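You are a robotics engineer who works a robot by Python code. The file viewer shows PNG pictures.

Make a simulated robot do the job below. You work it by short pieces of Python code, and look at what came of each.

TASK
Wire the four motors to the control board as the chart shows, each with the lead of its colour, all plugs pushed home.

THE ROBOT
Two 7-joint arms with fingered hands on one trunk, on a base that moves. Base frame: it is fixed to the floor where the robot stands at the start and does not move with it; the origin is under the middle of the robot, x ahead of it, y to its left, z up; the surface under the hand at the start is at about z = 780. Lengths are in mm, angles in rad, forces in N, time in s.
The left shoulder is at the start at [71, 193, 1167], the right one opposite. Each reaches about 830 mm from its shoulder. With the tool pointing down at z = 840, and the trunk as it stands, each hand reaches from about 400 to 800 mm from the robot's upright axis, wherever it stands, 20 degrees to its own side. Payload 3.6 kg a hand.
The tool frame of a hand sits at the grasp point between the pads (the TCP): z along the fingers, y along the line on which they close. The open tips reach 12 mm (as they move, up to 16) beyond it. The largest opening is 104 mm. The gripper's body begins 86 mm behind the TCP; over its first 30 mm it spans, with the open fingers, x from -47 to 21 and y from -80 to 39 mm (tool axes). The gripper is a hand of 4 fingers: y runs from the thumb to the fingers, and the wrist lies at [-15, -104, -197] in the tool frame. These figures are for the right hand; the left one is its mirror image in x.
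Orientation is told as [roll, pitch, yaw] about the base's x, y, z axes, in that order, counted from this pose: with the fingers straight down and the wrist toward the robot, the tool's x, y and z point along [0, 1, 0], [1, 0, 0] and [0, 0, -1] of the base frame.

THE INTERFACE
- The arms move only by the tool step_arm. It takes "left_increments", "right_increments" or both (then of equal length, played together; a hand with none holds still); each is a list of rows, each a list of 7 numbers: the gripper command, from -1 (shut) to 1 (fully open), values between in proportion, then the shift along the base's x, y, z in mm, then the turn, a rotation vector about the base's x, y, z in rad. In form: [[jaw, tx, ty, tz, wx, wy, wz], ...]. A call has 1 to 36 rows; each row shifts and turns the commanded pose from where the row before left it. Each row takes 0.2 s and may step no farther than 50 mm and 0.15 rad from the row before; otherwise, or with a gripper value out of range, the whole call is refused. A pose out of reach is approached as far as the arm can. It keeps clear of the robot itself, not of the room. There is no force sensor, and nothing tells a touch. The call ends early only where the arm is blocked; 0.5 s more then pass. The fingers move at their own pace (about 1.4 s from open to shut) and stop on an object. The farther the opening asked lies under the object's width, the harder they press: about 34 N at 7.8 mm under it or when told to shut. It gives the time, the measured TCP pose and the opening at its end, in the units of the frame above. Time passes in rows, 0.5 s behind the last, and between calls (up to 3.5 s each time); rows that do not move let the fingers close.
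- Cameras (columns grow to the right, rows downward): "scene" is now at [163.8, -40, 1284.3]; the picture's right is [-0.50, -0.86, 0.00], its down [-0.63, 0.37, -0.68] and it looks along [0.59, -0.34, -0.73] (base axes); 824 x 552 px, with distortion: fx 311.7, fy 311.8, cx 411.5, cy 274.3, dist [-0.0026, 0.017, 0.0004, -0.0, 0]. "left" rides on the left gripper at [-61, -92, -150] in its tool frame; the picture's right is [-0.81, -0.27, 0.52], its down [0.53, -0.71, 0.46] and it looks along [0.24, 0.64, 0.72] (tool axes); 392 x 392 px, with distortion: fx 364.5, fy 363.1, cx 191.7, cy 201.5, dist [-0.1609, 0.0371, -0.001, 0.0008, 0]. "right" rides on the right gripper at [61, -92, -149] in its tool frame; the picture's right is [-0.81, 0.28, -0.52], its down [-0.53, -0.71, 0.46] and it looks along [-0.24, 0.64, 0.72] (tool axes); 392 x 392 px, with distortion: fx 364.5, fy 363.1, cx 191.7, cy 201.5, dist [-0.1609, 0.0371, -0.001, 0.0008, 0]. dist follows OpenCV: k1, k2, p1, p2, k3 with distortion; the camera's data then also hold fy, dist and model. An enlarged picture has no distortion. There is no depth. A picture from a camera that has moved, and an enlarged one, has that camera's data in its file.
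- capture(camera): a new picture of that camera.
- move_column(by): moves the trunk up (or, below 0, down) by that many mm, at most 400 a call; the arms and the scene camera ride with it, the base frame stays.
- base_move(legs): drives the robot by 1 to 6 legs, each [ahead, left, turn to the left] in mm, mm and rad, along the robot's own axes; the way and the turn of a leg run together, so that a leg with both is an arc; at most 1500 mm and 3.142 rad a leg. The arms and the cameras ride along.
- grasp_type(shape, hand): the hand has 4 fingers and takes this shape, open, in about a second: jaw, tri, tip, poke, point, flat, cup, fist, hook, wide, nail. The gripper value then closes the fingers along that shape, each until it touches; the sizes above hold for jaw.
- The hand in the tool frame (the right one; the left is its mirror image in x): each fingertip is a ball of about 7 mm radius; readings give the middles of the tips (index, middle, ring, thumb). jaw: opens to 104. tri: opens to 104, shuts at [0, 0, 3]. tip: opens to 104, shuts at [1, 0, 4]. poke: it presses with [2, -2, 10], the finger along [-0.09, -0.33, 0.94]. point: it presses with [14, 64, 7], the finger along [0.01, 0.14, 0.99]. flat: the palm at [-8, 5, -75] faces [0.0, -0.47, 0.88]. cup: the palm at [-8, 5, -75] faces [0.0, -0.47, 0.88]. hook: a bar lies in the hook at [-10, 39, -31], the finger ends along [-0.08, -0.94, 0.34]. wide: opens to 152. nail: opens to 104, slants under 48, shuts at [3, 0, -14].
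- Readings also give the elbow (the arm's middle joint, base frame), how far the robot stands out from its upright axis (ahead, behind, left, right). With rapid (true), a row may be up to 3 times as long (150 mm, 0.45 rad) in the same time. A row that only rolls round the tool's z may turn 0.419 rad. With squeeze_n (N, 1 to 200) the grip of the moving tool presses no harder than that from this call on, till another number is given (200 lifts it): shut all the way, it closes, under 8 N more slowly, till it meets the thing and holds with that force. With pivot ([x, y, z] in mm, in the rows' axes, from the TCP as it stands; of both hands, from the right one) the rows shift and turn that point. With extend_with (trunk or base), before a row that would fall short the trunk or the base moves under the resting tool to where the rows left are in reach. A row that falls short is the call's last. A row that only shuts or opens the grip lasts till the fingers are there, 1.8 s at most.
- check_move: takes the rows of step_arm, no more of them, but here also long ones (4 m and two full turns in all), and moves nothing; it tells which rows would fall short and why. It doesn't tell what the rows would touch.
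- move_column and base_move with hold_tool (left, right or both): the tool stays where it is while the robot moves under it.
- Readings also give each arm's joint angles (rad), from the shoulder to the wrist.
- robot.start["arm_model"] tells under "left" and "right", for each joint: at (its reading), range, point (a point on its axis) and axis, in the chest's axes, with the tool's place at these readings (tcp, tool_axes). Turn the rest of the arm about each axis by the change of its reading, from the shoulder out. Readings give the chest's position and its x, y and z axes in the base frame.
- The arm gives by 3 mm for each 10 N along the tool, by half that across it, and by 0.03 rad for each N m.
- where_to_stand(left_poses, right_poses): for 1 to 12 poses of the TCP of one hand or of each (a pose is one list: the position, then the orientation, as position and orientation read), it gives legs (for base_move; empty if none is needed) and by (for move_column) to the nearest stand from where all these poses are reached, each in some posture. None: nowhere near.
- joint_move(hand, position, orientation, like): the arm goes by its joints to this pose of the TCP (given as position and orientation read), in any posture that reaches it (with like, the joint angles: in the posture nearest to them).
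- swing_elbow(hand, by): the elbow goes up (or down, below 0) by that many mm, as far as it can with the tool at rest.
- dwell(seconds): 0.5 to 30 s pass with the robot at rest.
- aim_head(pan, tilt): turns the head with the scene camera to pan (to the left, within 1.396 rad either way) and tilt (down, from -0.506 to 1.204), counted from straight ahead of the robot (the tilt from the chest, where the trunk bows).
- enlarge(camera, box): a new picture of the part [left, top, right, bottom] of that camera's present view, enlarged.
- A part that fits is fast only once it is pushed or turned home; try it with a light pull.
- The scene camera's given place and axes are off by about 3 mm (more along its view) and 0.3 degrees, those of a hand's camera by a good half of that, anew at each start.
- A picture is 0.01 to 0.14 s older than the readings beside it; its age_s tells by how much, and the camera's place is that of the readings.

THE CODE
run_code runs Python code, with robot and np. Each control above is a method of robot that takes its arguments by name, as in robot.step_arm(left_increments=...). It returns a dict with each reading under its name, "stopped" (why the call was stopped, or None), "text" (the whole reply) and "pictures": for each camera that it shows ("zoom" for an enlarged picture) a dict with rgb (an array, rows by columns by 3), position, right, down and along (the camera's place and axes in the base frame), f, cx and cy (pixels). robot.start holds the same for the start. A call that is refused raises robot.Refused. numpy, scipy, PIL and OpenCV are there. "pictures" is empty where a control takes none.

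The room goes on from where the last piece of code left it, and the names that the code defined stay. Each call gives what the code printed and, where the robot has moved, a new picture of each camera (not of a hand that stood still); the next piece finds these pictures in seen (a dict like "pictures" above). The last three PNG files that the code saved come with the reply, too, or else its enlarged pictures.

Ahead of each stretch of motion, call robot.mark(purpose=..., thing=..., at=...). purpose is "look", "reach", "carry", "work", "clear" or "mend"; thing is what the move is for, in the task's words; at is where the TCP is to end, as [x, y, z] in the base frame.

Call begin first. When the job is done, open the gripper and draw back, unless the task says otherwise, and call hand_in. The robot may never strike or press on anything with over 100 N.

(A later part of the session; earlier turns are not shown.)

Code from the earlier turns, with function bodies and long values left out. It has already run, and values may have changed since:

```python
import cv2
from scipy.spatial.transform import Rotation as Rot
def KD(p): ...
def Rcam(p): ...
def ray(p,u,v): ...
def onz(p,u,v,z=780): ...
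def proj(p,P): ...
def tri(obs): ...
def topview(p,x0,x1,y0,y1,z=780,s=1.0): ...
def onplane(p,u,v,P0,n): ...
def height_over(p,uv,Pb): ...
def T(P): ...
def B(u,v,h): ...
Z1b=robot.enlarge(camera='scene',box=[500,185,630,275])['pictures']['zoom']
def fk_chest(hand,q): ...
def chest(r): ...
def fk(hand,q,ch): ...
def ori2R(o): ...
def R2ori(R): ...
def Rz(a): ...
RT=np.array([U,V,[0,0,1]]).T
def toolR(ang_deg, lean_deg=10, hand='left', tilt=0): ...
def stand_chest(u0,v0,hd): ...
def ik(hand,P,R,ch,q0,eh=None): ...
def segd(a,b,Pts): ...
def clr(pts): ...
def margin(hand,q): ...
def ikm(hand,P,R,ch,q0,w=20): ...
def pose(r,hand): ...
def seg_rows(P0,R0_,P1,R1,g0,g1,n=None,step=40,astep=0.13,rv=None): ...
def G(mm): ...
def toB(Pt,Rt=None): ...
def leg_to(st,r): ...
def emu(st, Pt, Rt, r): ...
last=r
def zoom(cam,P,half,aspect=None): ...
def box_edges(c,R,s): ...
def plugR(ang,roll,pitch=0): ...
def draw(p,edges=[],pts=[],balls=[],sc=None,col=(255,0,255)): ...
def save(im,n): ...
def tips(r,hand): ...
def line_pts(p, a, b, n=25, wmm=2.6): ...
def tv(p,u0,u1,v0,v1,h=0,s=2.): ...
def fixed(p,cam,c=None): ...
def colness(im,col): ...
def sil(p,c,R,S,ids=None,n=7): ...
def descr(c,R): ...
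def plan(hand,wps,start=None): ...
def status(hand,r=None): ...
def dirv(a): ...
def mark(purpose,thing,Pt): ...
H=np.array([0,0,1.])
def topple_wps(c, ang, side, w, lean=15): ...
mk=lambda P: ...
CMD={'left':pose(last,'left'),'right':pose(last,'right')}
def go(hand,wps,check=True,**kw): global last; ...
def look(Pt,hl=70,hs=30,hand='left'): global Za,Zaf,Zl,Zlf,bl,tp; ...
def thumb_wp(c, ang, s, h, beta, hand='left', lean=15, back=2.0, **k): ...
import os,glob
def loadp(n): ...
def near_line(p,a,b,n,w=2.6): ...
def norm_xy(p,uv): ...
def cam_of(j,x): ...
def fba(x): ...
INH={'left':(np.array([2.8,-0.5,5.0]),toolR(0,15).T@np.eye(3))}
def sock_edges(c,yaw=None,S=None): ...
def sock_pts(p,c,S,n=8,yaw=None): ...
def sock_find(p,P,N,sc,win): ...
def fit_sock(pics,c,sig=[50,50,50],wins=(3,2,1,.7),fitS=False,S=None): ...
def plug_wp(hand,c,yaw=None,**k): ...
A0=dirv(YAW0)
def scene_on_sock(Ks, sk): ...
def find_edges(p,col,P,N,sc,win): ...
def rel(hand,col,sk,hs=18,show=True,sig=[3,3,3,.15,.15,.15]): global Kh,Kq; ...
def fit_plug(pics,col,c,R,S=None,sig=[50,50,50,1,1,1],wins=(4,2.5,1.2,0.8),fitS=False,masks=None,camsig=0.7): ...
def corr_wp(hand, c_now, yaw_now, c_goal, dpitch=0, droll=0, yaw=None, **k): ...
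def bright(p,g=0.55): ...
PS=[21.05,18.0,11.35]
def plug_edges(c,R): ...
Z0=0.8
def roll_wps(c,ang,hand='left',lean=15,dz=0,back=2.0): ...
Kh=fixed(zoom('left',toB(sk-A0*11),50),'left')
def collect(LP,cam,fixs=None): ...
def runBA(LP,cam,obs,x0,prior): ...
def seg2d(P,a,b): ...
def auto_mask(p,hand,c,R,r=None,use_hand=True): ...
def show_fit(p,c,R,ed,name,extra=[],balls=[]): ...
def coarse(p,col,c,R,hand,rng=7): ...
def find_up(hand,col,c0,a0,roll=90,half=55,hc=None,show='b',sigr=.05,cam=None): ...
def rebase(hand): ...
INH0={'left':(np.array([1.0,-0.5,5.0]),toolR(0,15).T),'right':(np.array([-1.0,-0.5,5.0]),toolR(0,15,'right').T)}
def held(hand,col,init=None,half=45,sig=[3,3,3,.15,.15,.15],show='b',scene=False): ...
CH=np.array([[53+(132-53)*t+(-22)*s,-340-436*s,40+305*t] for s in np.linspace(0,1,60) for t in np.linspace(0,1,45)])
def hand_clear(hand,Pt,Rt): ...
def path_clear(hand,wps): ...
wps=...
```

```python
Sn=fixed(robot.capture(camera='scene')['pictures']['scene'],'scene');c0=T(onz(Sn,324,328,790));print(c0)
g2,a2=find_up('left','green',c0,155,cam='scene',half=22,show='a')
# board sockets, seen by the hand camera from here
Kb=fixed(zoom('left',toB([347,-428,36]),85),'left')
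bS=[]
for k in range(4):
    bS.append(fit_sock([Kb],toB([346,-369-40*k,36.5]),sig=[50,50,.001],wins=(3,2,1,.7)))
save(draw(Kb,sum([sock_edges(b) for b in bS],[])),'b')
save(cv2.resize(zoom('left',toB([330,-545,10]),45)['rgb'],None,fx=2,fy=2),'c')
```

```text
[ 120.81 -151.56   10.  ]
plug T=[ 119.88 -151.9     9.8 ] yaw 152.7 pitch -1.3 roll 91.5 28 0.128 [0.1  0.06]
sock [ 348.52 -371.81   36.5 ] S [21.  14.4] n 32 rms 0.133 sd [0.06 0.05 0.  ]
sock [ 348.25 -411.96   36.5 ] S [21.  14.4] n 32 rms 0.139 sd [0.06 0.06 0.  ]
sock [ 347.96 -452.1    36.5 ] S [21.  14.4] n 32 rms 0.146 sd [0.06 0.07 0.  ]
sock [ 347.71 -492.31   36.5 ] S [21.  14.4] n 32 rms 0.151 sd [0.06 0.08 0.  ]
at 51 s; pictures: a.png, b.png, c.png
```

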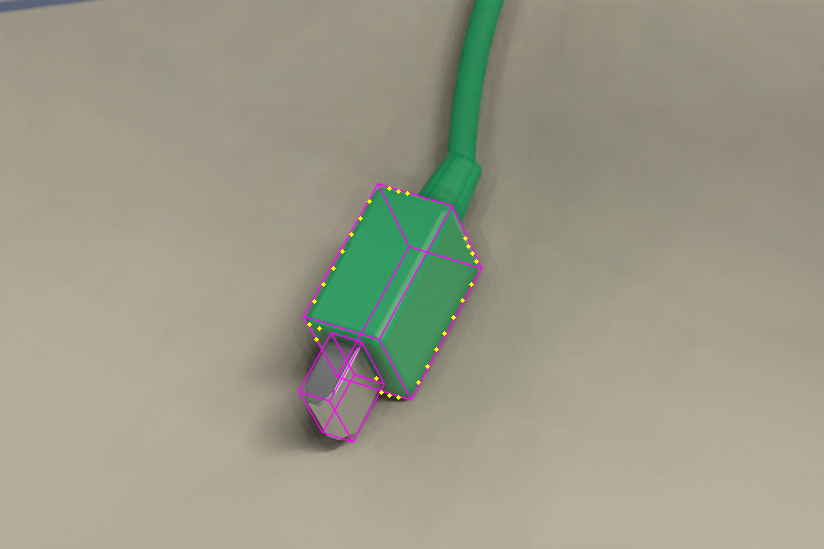

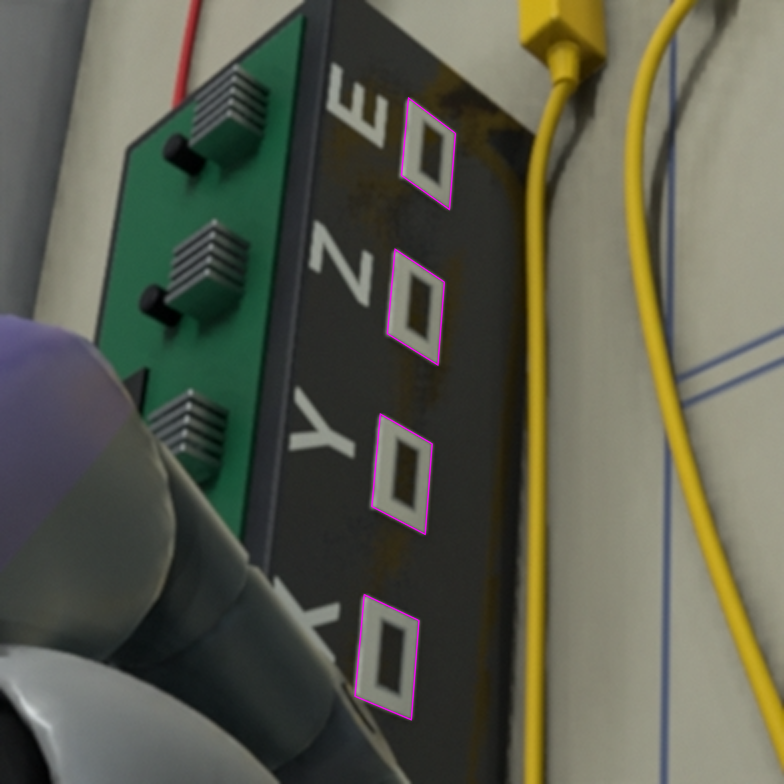

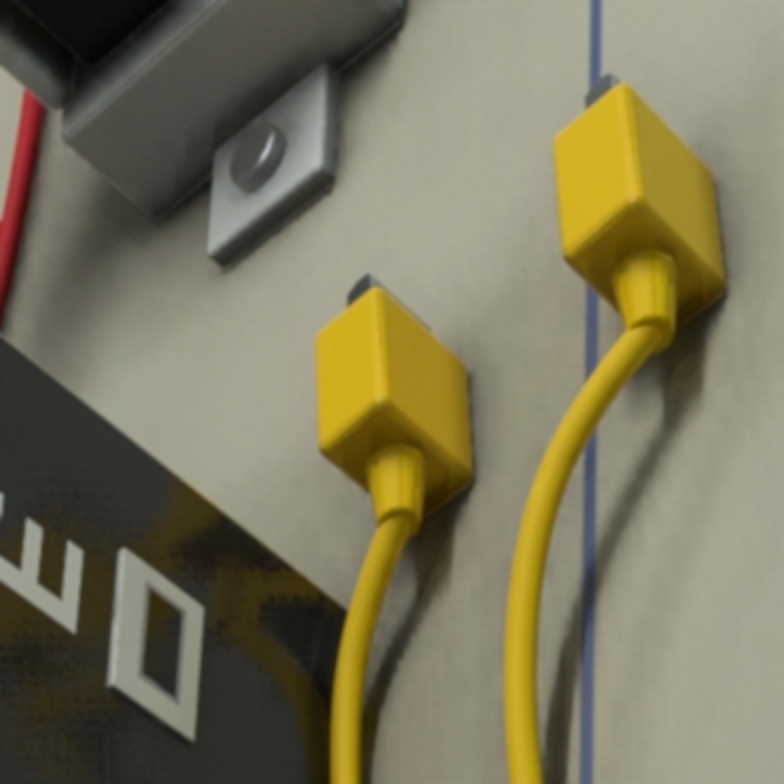

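```python
wps=[dict(p=np.array([205,-185,100.]),R=toolR(88,15,'left',12),g=G(17),n=8),thumb_wp(g2,a2,3.3,47,25,n=9)]
path_clear('left',wps)
mark('mend','green lead plug',wps[-1]['p'])
go('left',wps,squeeze_n=15)
g2h,a2h=find_up('left','green',g2,a2)
g2s,a2s=find_up('left','green',g2,a2,cam='scene',half=20,show='a')
```

```text
rows 17 least room to chart ('cam', np.float64(34.6424808329621)) row 5
t=55.3 left TCP [129.6, -143.14, 42.0] ang 145.8 lean 13.5 tilt -25.3 w 19.5 el [ 88.71  86.28 382.5 ] q [2.126, 0.752, -2.054, 1.95, 1.48, -1.443, 2.368] stop None
   meas-cmd [1.3, -1.43, -0.74] [-0.31, 0.11, -0.35]
plug T=[ 119.73 -150.06    9.8 ] yaw 150.3 pitch 1.1 roll 88.9 19 0.126 [0.25 0.17]
plug T=[ 119.59 -151.8     9.8 ] yaw 152.1 pitch -0.4 roll 91.2 22 0.109 [0.12 0.07]
at 55 s; pictures: scene, left, b.png, a.png
```

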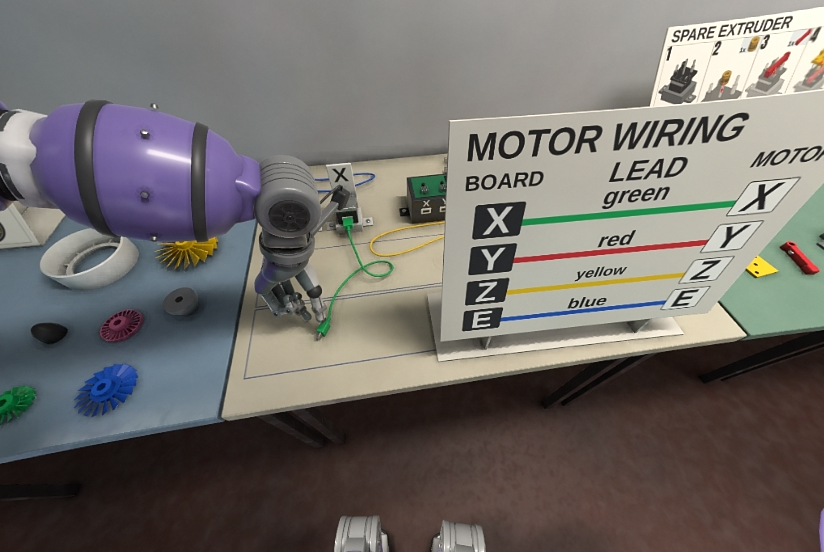

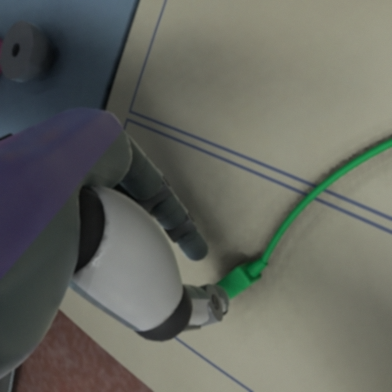

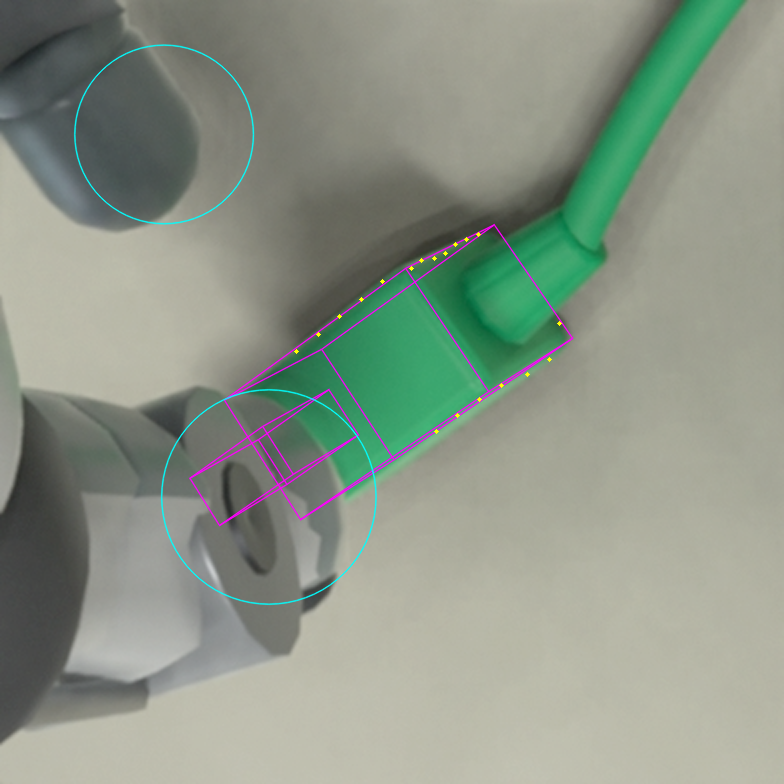

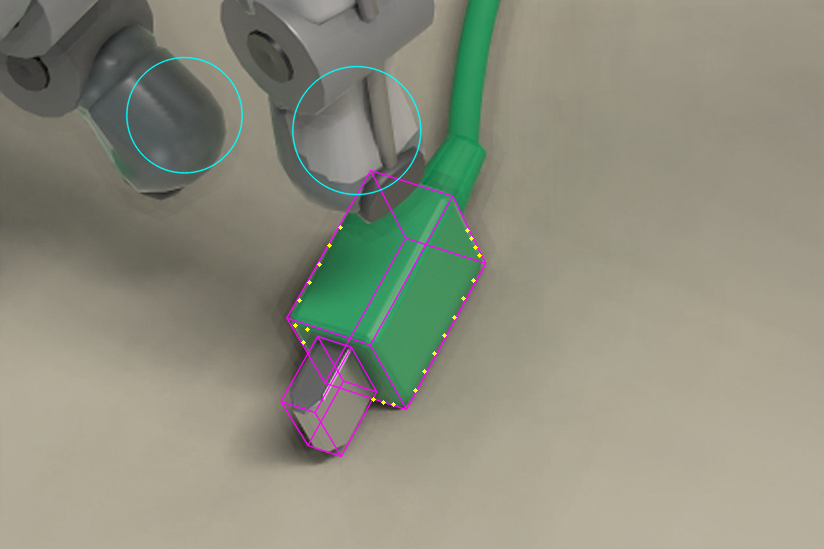

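```python
r=robot.capture(camera='left');print([k for k in r.keys()]);print(r['text'][:300])
MOUNT={}
for hnd in('left','right'):
    P,R=pose(robot.start,hnd);p=robot.start['pictures'][hnd];MOUNT[hnd]=(R.T@(p['position']-P),R.T@Rcam(p));print(MOUNT[hnd][0])
def tcp_from(p,hand):
    R=Rot.from_matrix(Rcam(p)@MOUNT[hand][1].T).as_matrix();return p['position']-R@MOUNT[hand][0],R
P,R=tcp_from(r['pictures']['left'],'left');print(T(P),T(pose(last,'left')[0]),T(CMD['left'][0]))
for n in sorted(f[:-5] for f in os.listdir('pics') if f.endswith('_left.json'))[-22:]:
    p=loadp(n);print(n,T(tcp_from(p,'left')[0]),p.get('age_s'))
```

```text
['stopped', 'text', 'taken', 'pictures']
taken
[ -61.59  -89.74 -148.18]
[  61.55  -91.15 -150.13]
[ 128.36 -141.73   44.24] [ 129.6  -143.14   42.  ] [ 128.3  -141.7    42.74]
178_left [ 334.66 -202.22   43.34] 0.022
183_left [ 336.19 -203.88   43.07] 0.019
185_left [ 336.19 -203.88   43.07] 0.019
190_left [ 339.49 -203.59   43.32] 0.016
192_left [ 339.49 -203.59   43.32] 0.016
197_left [ 343.26 -204.18   43.42] 0.029
199_left [ 343.26 -204.18   43.42] 0.029
206_left [ 338.97 -202.99   43.6 ] 0.026
209_left [ 338.97 -202.99   43.6 ] 0.026
212_left [ 328.08 -203.25   90.3 ] 0.039
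216_left [ 105.58 -145.88   45.39] 0.042
218_left [ 105.58 -145.88   45.39] 0.042
219_left [ 105.58 -145.88   45.39] 0.042
225_left [  92.9  -166.3    14.14] 0.049
229_left [  92.9  -166.3    14.14] 0.049
232_left [ 263.7  -279.17   91.61] 0.034
236_left [ 263.7  -279.17   91.61] 0.034
240_left [ 263.7  -279.17   91.61] 0.034
242_left [ 263.7  -279.17   91.61] 0.034
246_left [ 128.36 -141.73   44.24] 0.022
250_left [ 128.36 -141.73   44.24] 0.022
251_left [ 128.36 -141.73   44.24] 0.022
at 55 s; pictures: none, as the robot has not moved
```

```python
MOUNT['left']=(np.array([-61.2,-91.6,-149.7]),MOUNT['left'][1]);MOUNT['right']=(np.array([61.3,-91.6,-149.4]),MOUNT['right'][1])
EST={}
def settle(hand,wc=1.0):
    # best guess of the true tool pose: reading, hand camera pose and (in free air, weight wc) the aim
    p=robot.capture(camera=hand)['pictures'][hand];Pc,Rc=tcp_from(p,hand);Pm,Rm=pose(last,hand);P0,R0_=CMD[hand]
    P=(Pc+Pm+wc*P0)/(2+wc);R=Rot.from_matrix(np.array([Rc,Rm,R0_])).mean([1,1,wc+1e-6]).as_matrix()
    EST[hand]=(P,R);print('   est',np.round(T(P),2).tolist(),'est-cmd',np.round(RT.T@(P-P0),2).tolist(),'cam-read',np.round(RT.T@(Pc-Pm),1).tolist())
    if wc>0: CMD[hand]=(P,R)
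_zoom=zoom
def hz(hand,P,half):
    z=_zoom(hand,P,half);Pe,Re=EST[hand];z=dict(z)
    z['position']=Pe+Re@MOUNT[hand][0];z['right'],z['down'],z['along']=(Re@MOUNT[hand][1]).T
    return fixed(z,hand)
def etips(hand):
    P,R=EST[hand];return np.array(last[hand+'_fingertips'])@R.T+P
def est_r(hand):
    r=dict(last);r[hand+'_position']=EST[hand][0];r[hand+'_orientation']=R2ori(EST[hand][1]);return r
def find_up(hand,col,c0,a0,roll=90,half=55,hc=None,show='b',sigr=.05,cam=None,rng=7):
    hc=Z0+(9 if roll==90 else 5.7) if hc is None else hc;cam=hand if cam is None else cam
    c=toB(np.array(c0)*[1,1,0]+hc*H);R=RT@plugR(a0,roll);z=fixed(zoom(cam,c,half),cam) if cam=='scene' else hz(cam,c,half)
    c=coarse(z,col,c,R,hand,rng)
    for it in range(2): c,R,S,inf=fit_plug([z],col,c,R,sig=[20,20,.01,sigr,sigr,.3],wins=(2,1.2,.7),masks=[auto_mask(z,hand,c,R,est_r(hand))])
    print('plug',cam,descr(c,R),inf['n'],'%.3f'%inf['rms'],inf['sd'][:2])
    tp=etips(hand)
    if show: show_fit(z,c,R,inf['edges'][0],show,balls=[(tp[0],7),(tp[3],7.5)])
    return T(c)*[1,1,0],Rot.from_matrix(RT.T@R).as_euler('ZYX',degrees=True)[0]
settle('left')
g2h,a2h=find_up('left','green',g2,a2)
g2s,a2s=find_up('left','green',g2,a2,cam='scene',half=20,show='a')
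```

```text
est [128.91, -141.89, 42.26] est-cmd [0.61, -0.19, -0.48] cam-read [-0.8, 2.3, 0.0]
plug left T=[ 119.68 -151.06    9.8 ] yaw 150.6 pitch 1.0 roll 89.1 20 0.119 [0.24 0.17]
plug scene T=[ 119.6 -151.8    9.8] yaw 152.1 pitch -0.4 roll 91.2 22 0.110 [0.12 0.07]
at 55 s; pictures: b.png, a.png
```

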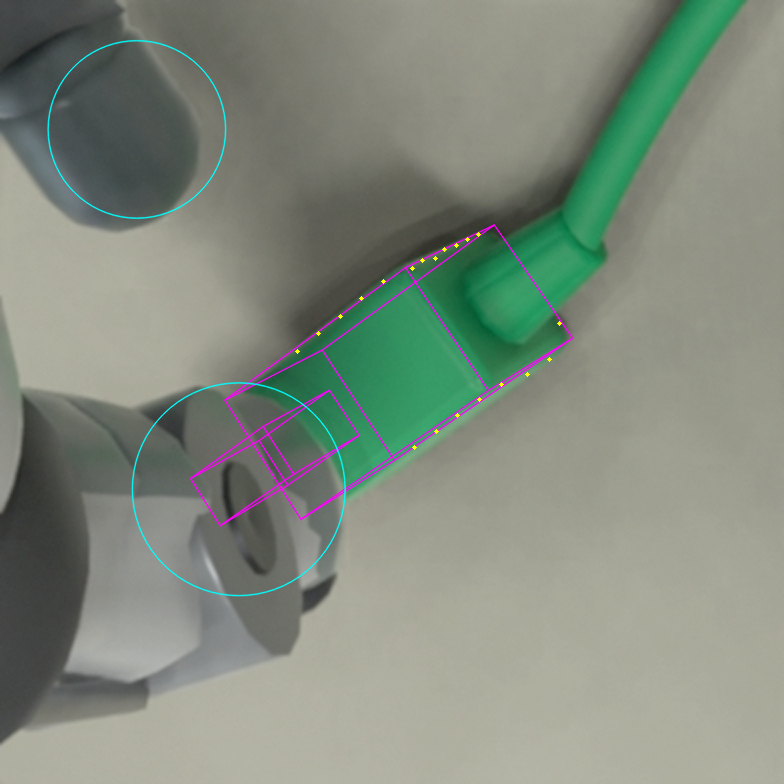

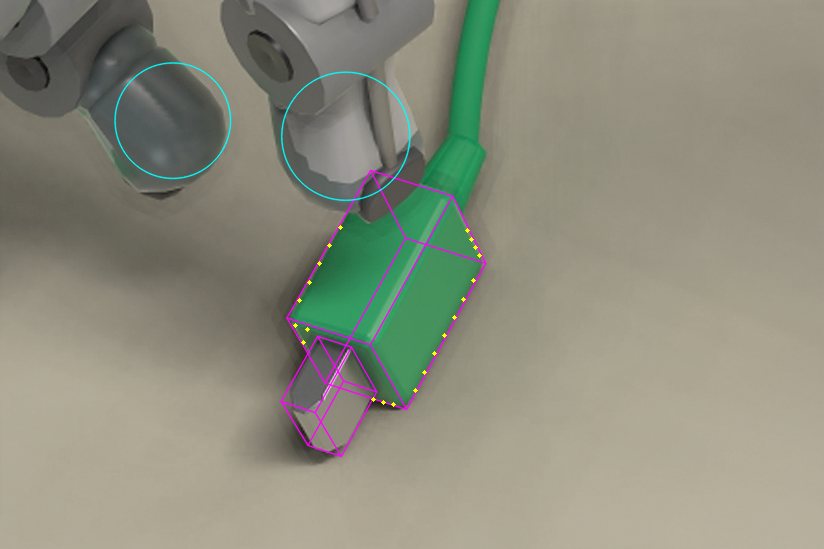

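```python
def roll_wps(c,ang,hand='left',lean=15,dz=0,back=2.0):
    L=[(3.3,31,25,1),(3.3,23.2,25,2),(9,23.4,25,1),(14.2,23.0,25,1),(17.7,21.7,25,1),(21,19.3,21,1),(23.3,15.8,14,2),(24.7,11.0,7,1),(25.2,6.0,0,2),(25.2,3.0,0,1)]
    return [thumb_wp(c,ang,s,h+dz,b,hand,lean,back,n=n,g=G(17)) for s,h,b,n in L]
def held(hand,col,init=None,half=45,sig=[3,1,2,.15,.15,.15],show='b',scene=False,mask=True):
    P,R=EST[hand];c0,R0_=INH[hand] if init is None else init
    c=P+R@c0;Rp=R@R0_;z=hz(hand,c,half);r=est_r(hand)
    c,Rp,S,inf=fit_plug([z],col,c,Rp,sig=[2,2,2,.1,.1,.1],wins=(3,2,1.2,.7,.5),masks=[auto_mask(z,hand,c,Rp,r,use_hand=False)])
    ci,Ri=R.T@(c-P),R.T@Rp
    print('held',descr(c,Rp),'in tool',ci,'n',inf['n'],'rms %.3f'%inf['rms'],'sd',inf['sd'][:3],np.degrees(inf['sd'][3:]));print('tips',last[hand+'_fingertips'][0],last[hand+'_fingertips'][3],T(etips(hand)[[0,3]])[:,2])
    if show: show_fit(z,c,Rp,inf['edges'][0],show)
    if scene: save(bright(zoom('scene',c,16),.7),'a')
    return ci,Ri
ws=roll_wps(np.array([119.6,-151.2,0]),151.0)
mark('work','green lead plug',ws[-1]['p'])
if go('left',ws):
    settle('left',0);INH['left']=held('left','green',INH0['left'],scene=True)
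```

```text
t=58.4 left TCP [117.45, -160.09, 12.0] ang 151.3 lean 14.7 tilt 0.4 w 19.4 el [115.48 -26.6  362.9 ] q [2.054, 0.367, -2.159, 1.871, 1.379, -1.707, 2.756] stop None
   meas-cmd [-0.38, 0.08, 6.01] [0.19, -0.48, 0.15]
   est [117.11, -160.71, 12.43] est-cmd [-0.72, -0.54, 6.44] cam-read [-0.7, -1.2, 0.9]
held T=[ 115.6  -160.68    8.67] yaw 152.2 pitch 0.3 roll 1.8 in tool [ 0.35 -0.73  3.98] n 24 rms 0.039 sd [0.13 0.74 0.75] [1.54 1.4  0.91]
tips [0.3, 15.0, 3.8] [-0.2, -15.6, 2.6] [8.93 9.77]
at 58 s; pictures: scene, left, b.png, a.png
```

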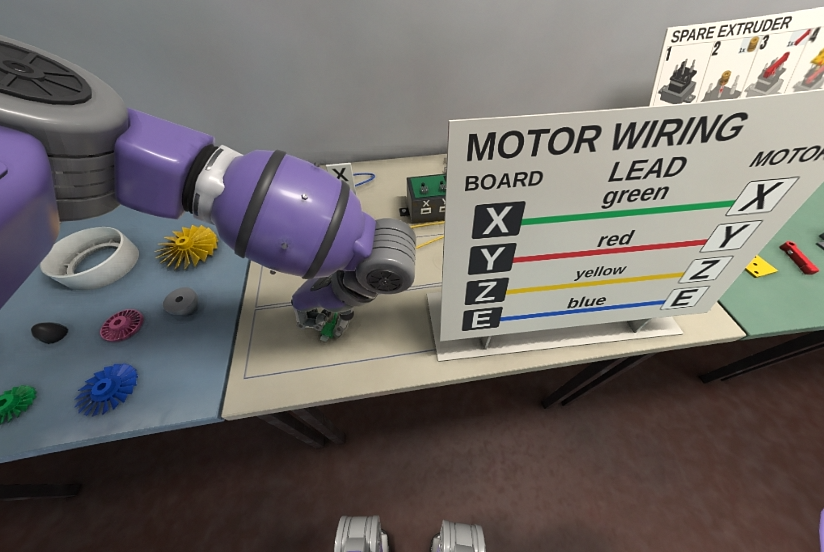

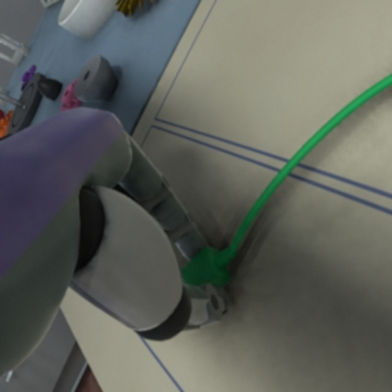

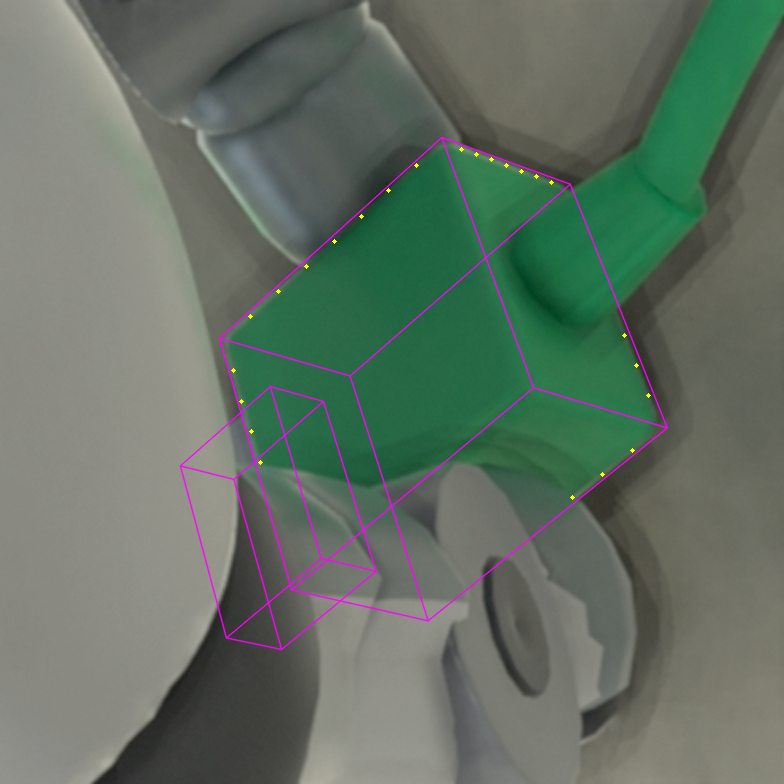

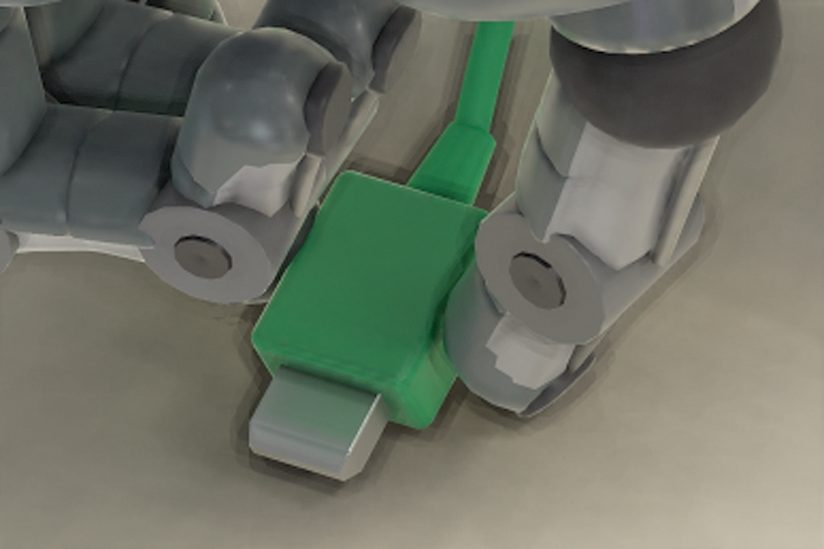

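```python
mark('carry','green lead plug',[305,-370,45])
go('left',[dict(d=4.5*H,g=G(13),n=1),dict(d=0*H,n=2),dict(d=8*H,n=1),dict(p=np.array([135,-160,45.]),R=toolR(143,15),n=2)],squeeze_n=18)
settle('left');INH['left']=held('left','green',scene=True)
```

```text
t=60.1 left TCP [134.63, -160.38, 46.5] ang 142.9 lean 15.1 tilt 0.1 w 17.1 el [118.57 -20.33 390.3 ] q [2.138, 0.394, -2.159, 1.929, 1.351, -1.71, 2.616] stop None
   meas-cmd [-0.37, -0.38, 1.5] [0.12, 0.07, -0.1]
   est [134.52, -159.94, 45.74] est-cmd [-0.48, 0.06, 0.74] cam-read [-0.7, 0.9, -0.8]
held T=[ 133.21 -159.69   42.06] yaw 143.8 pitch -0.2 roll 3.9 in tool [ 0.2  -0.59  3.87] n 21 rms 0.083 sd [0.07 0.87 0.86] [1.49 1.67 0.95]
tips [0.3, 14.6, 4.2] [0.3, -14.7, 1.5] [41.79 44.35]
at 60 s; pictures: scene, left, b.png, a.png
```

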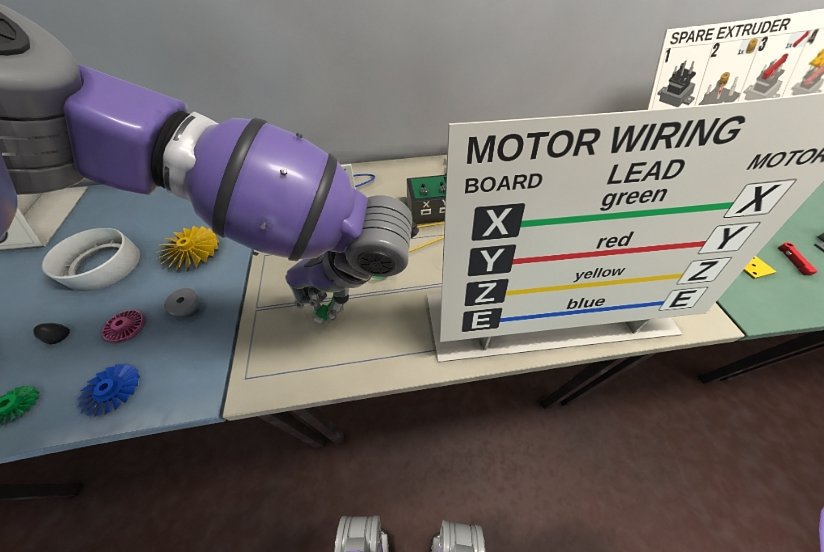

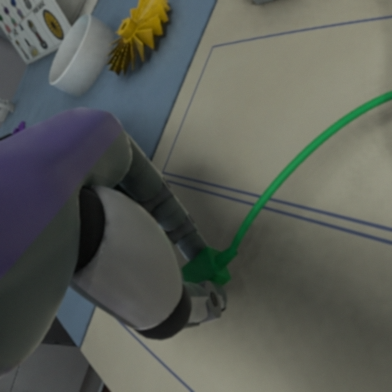

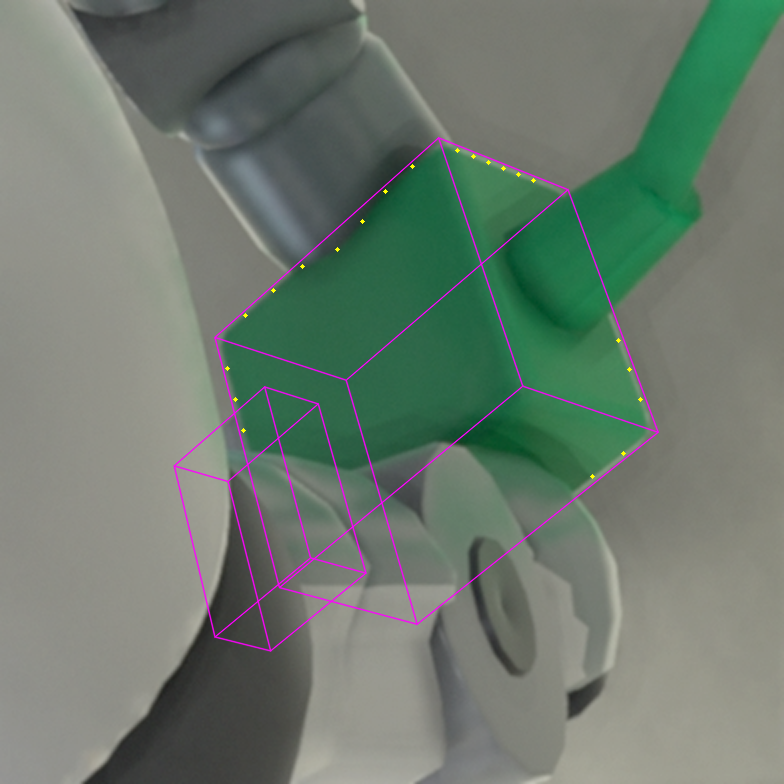

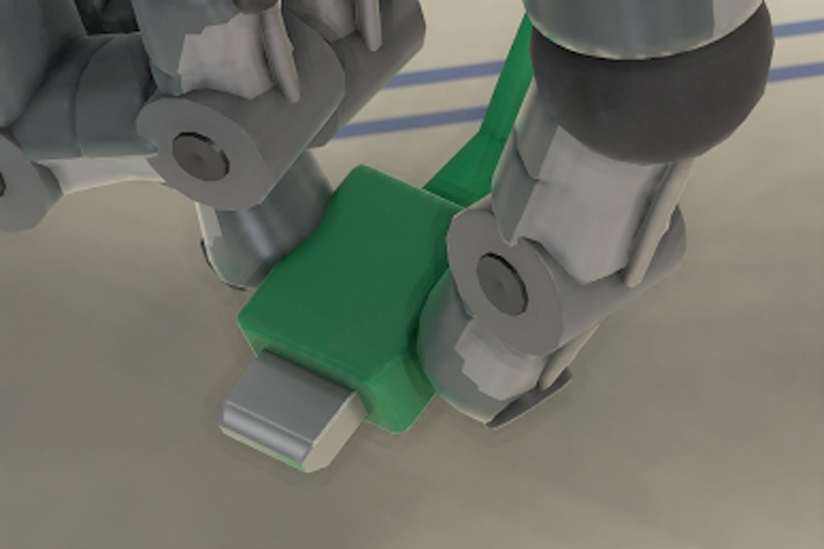

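```python
wps=[dict(p=np.array([225,-200,90.]),R=toolR(72,15),n=10),dict(p=np.array([265,-285,80.]),R=toolR(28,15),n=7)]
path_clear('left',wps)
go('left',wps)
settle('left');INH['left']=held('left','green')
save(zoom('scene',toB([250,-270,40]),60)['rgb'],'a')
```

```text
rows 17 least room to chart ('wrist', np.float64(16.1094688855745)) row 0
t=64.0 left TCP [265.74, -284.03, 79.4] ang 28.0 lean 15.1 tilt -0.2 w 14.5 el [109.1   25.15 424.3 ] q [2.271, 0.539, -2.206, 1.789, 0.874, -0.576, 0.777] stop None
   meas-cmd [0.74, 0.97, -0.6] [0.26, -0.0, 0.02]
   est [265.13, -285.37, 79.51] est-cmd [0.13, -0.37, -0.49] cam-read [-1.1, -3.1, -0.3]
held T=[ 265.95 -284.04   75.38] yaw 28.1 pitch 1.5 roll 5.0 in tool [ 0.23 -0.79  4.34] n 21 rms 0.113 sd [0.85 0.38 0.94] [1.82 1.46 1.  ]
tips [0.3, 14.6, 4.2] [0.4, -15.2, 3.7] [75.52 76.06]
at 64 s; pictures: scene, left, b.png, a.png
```

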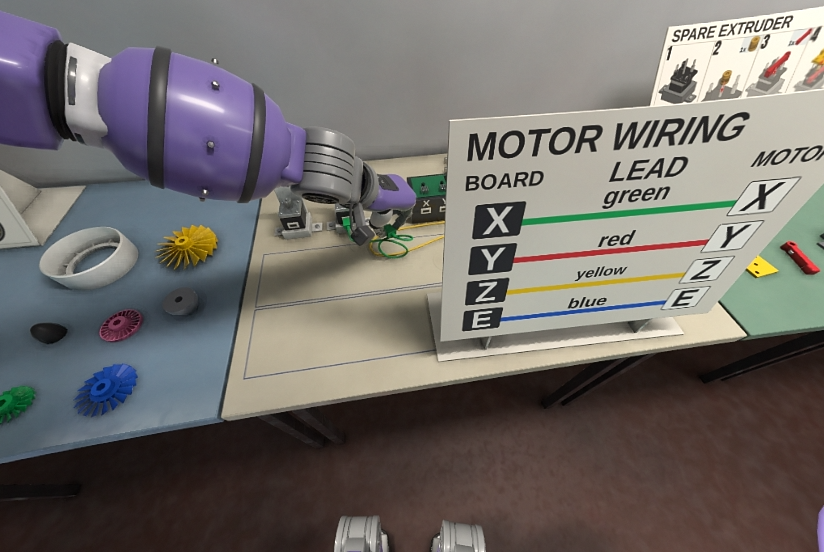

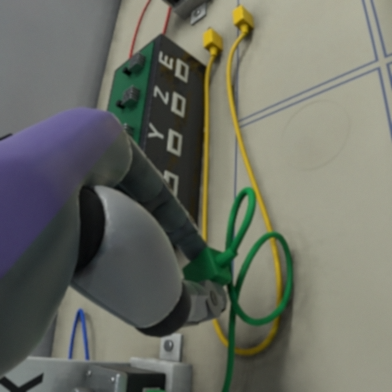

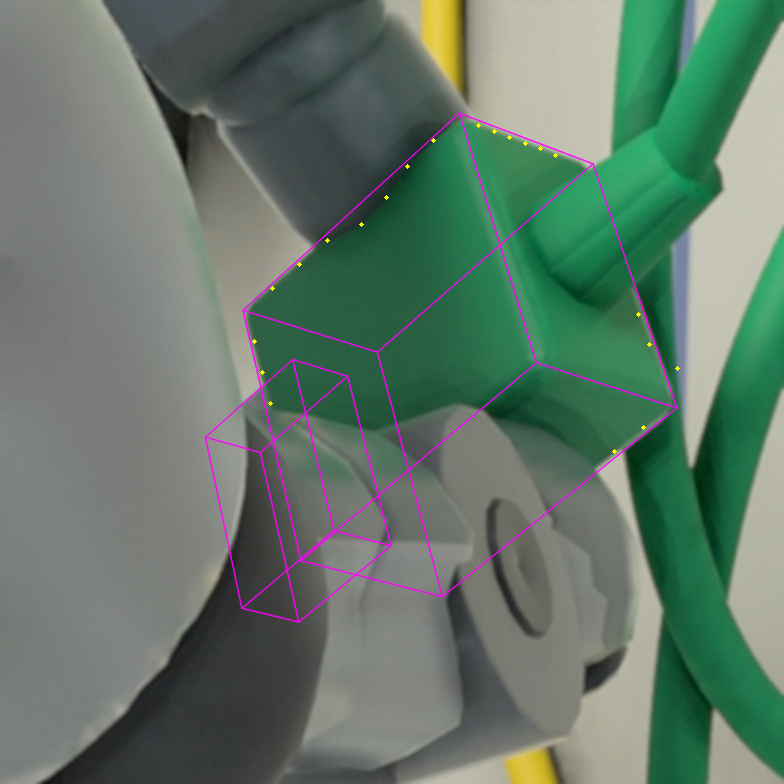

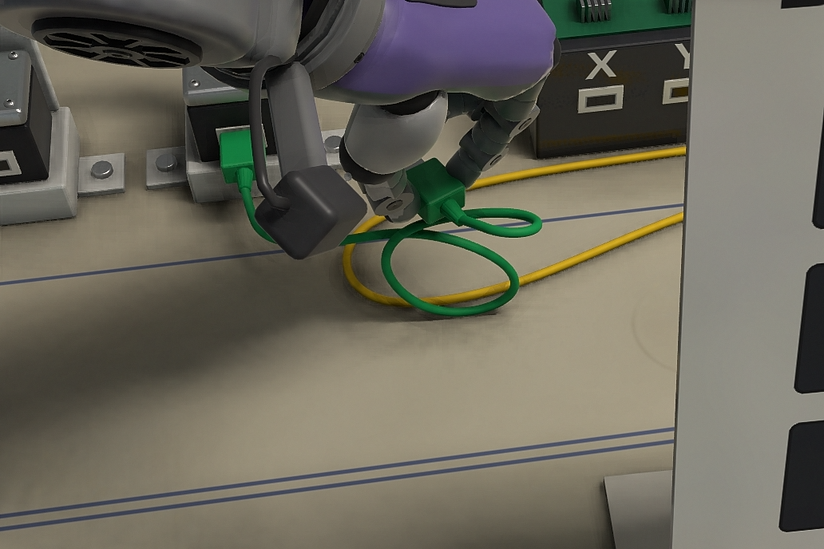

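```python
TIPL=20.3
Kb=hz('left',toB([347,-428,36]),85)
for k in (1,2,3): fit_sock([Kb],toB([348,-371.3-40*k,37.2]),sig=[50,50,.001],wins=(3,2,1,.7))
INH['left']=(np.array([0.2,-0.7,4.1]),toolR(0,15).T@plugR(0.4,4.3,0.7))
sk=np.array([348.0,-371.3,37.2])
go('left',[plug_wp('left',sk-A0*45+H*14+[0,15,0],6,n=4),plug_wp('left',sk-A0*26,n=3)])
settle('left')
def rel(hand,col,sk,hs=14,show=True,use_hand=True):
    global Kq,Kh
    P,R=EST[hand];ci,Ri=INH[hand];c0=P+R@ci;r=est_r(hand)
    Kh=hz(hand,c0,45);ws=(3,2,1.2,.7,.5)
    c1_,R1_,S,i1=fit_plug([Kh],col,c0,R@Ri,sig=[2,1,1,.1,.1,.1],wins=ws,masks=[auto_mask(Kh,hand,c0,R@Ri,r,False)])
    print('hand ',descr(c1_,R1_),'tip-sock',np.round(T(c1_+R1_[:,0]*TIPL)-sk,2),'in tool',R.T@(c1_-P),'n',i1['n'],'rms %.3f'%i1['rms'])
    show_fit(Kh,c1_,R1_,i1['edges'][0],'b')
    Kq=scene_on_sock(fixed(zoom('scene',(toB(sk)+c0)/2,hs),'scene'),sk)
    c2_,R2_,S,i2=fit_plug([Kq],col,c1_,R1_,sig=[5,5,.01,.01,.01,.1],wins=ws,masks=[auto_mask(Kq,hand,c1_,R1_,r,False)])
    print('scene',descr(c2_,R2_),'tip-sock',np.round(T(c2_+R2_[:,0]*TIPL)-sk,2),'n',i2['n'],'rms %.3f'%i2['rms'])
    show_fit(Kq,c2_,R2_,i2['edges'][0],'a',extra=sock_edges(toB(sk)));save(bright(Kq),'c')
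    return c1_,R1_,c2_,R2_
def plug_edges(c,R): return box_edges(c,R,PS)+box_edges(c+R[:,0]*(PS[0]/2+3.5),R,[7,12.4,4.6])+box_edges(c+R[:,0]*TIPL,R,[.01,9.8,1.6])
out=rel('left','green',sk)
```

```text
sock [ 347.83 -411.2    37.2 ] S [21.  14.4] n 32 rms 0.124 sd [0.06 0.05 0.  ]
sock [ 347.56 -451.34   37.2 ] S [21.  14.4] n 32 rms 0.139 sd [0.06 0.07 0.  ]
sock [ 347.35 -491.53   37.2 ] S [21.  14.4] n 32 rms 0.141 sd [0.06 0.08 0.  ]
t=65.9 left TCP [321.41, -371.45, 40.8] ang 0.2 lean 15.5 tilt 4.1 w 15.6 el [118.26 -39.72 328.8 ] q [1.897, 0.342, -1.838, 1.117, 1.951, -0.499, -0.932] stop None
   meas-cmd [0.72, -0.0, -0.33] [0.23, 0.14, 0.01]
   est [321.07, -371.3, 40.89] est-cmd [0.38, 0.15, -0.25] cam-read [-0.3, 0.4, -0.1]
hand  T=[ 321.8  -370.88   36.71] yaw -0.9 pitch 0.4 roll -0.0 tip-sock [-5.9   0.11 -0.65] in tool [-0.42 -0.74  4.18] n 21 rms 0.104
sock [ 348.   -371.13   34.12] S [21.  14.4] n 21 rms 0.130 sd [0.   0.03 0.08]
scene T=[ 321.19 -371.79   36.71] yaw -0.7 pitch 0.4 roll -0.2 tip-sock [-6.51 -0.72 -0.62] n 28 rms 0.160
at 66 s; pictures: scene, left, b.png, a.png, c.png
```

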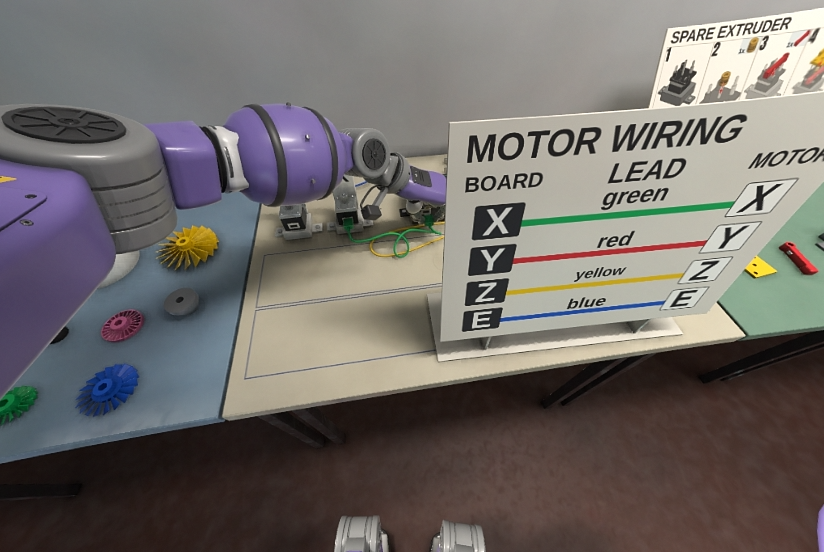

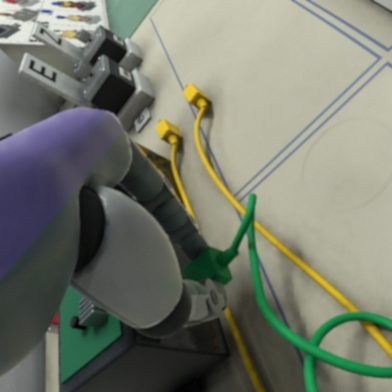

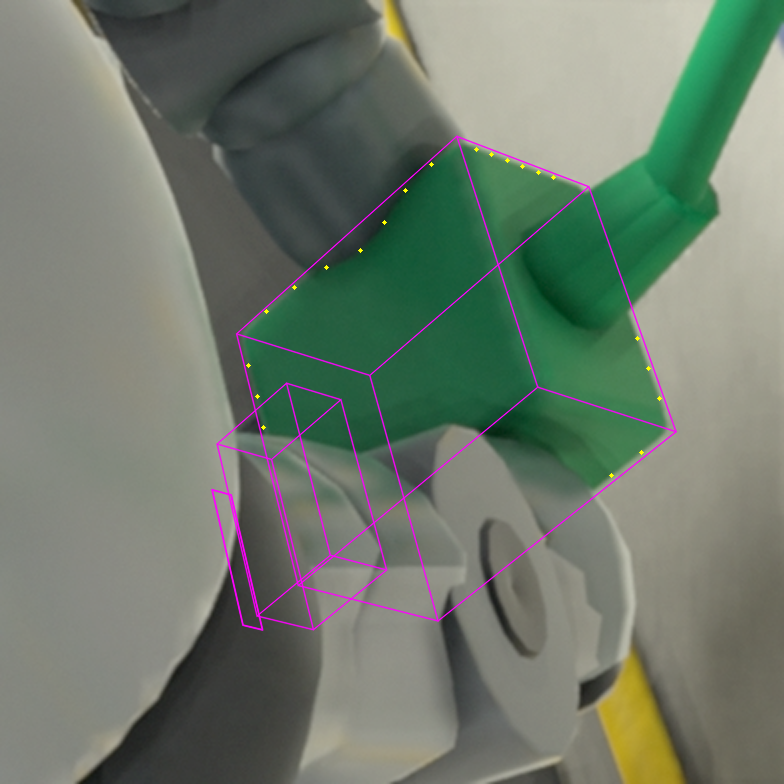

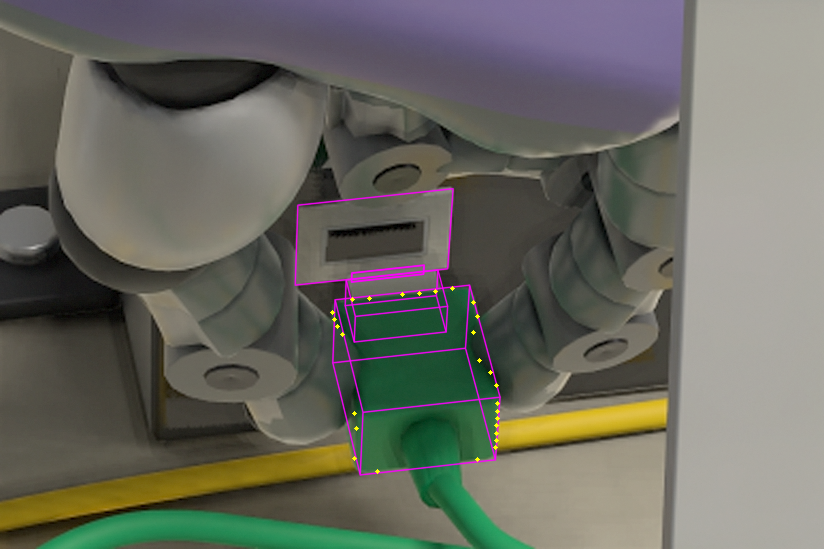

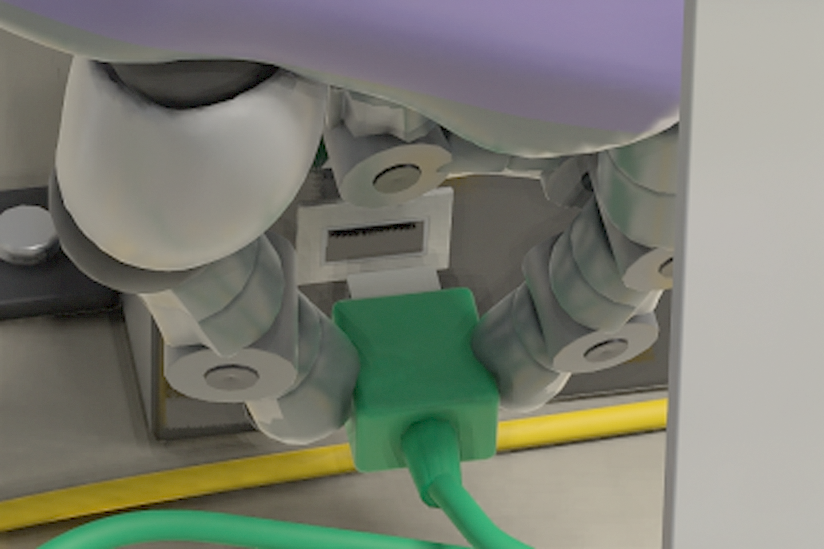

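```python
P,R=EST['left'];print(last['left_fingertips'])
Kq0=fixed(zoom('scene',toB(sk-A0*13),14),'scene')
X=onplane(Kq,396,178,P+R@np.array([0.5,0,0]),R[:,0]);print('middle joint near face',R.T@(X-P),T(X))
Xf=X+R[:,0]*17;print('far face centre',T(Xf))
# board top and heat sinks from an earlier hand picture
Kb2=hz('left',toB([360,-480,70]),60)
Zb1=fixed(Z1b,'scene')
for uv in [(262,222),(302,221),(258,197),(297,196),(250,178)]: print(uv,T(onz(Z1b,*uv,780+65.5)))
Pb=onz(Z1b,262,222,780+65.5);print('sink top',T(height_over(Z1b,(264,197),Pb)[0]))
Xr=onplane(fixed(loadp(sorted(f[:-4] for f in os.listdir('pics') if f.endswith('zoom.png'))[-1]),'scene'),0,0,P,R[:,0])
save(bright(zoom('scene',toB(sk+[0,0,30]),30)),'a')
```

```text
[[-1.5, 14.0, 4.2], [7.5, -1.3, -58.1], [24.7, -4.7, -64.6], [0.4, -14.0, 3.2]]
middle joint near face [  0.5   -2.86 -43.68] [ 309.88 -365.15   82.76]
far face centre [ 326.25 -365.09   87.33]
(262, 222) [ 362.42 -362.98   65.5 ]
(302, 221) [ 364.18 -377.4    65.5 ]
(258, 197) [ 376.8  -364.21   65.5 ]
(297, 196) [ 378.56 -378.47   65.5 ]
(250, 178) [ 387.85 -363.35   65.5 ]
sink top [ 363.38 -360.7    75.86]
at 66 s; pictures: a.png
```

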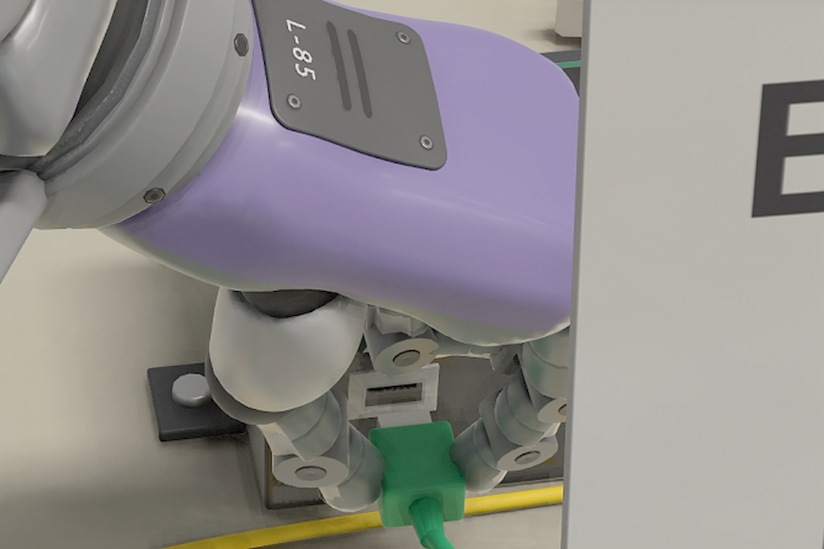

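```python
mark('work','green lead plug into board X',sk-A0*10+4*H)
go('left',[dict(d=A0*3+np.array([0,0.5,0.6]),n=1),dict(d=A0*6,n=2),dict(d=A0*2,g=G(9),n=1),dict(d=A0*12,n=5)],squeeze_n=24)
settle('left',0);print(last['left_fingertips'])
save(bright(zoom('scene',toB(sk-A0*8),7)),'a')
save(cv2.resize(bright(zoom('left',toB(sk-A0*12),60)),None,fx=2,fy=2,interpolation=cv2.INTER_CUBIC),'b')
```

```text
t=68.2 left TCP [338.84, -369.91, 41.6] ang 0.1 lean 15.1 tilt 4.0 w 13.6 el [115.22 -53.91 316.9 ] q [1.855, 0.295, -1.752, 0.97, 2.004, -0.586, -1.058] stop None
   meas-cmd [-5.23, 1.1, 0.11] [0.22, 0.51, -0.06]
   est [339.49, -370.49, 42.48] est-cmd [-4.58, 0.52, 0.99] cam-read [1.3, -1.2, 1.8]
[[-4.2, 11.5, 3.2], [8.1, -2.3, -58.8], [24.7, -4.7, -64.6], [-5.3, -12.3, 2.4]]
at 68 s; pictures: scene, left, a.png, b.png
```

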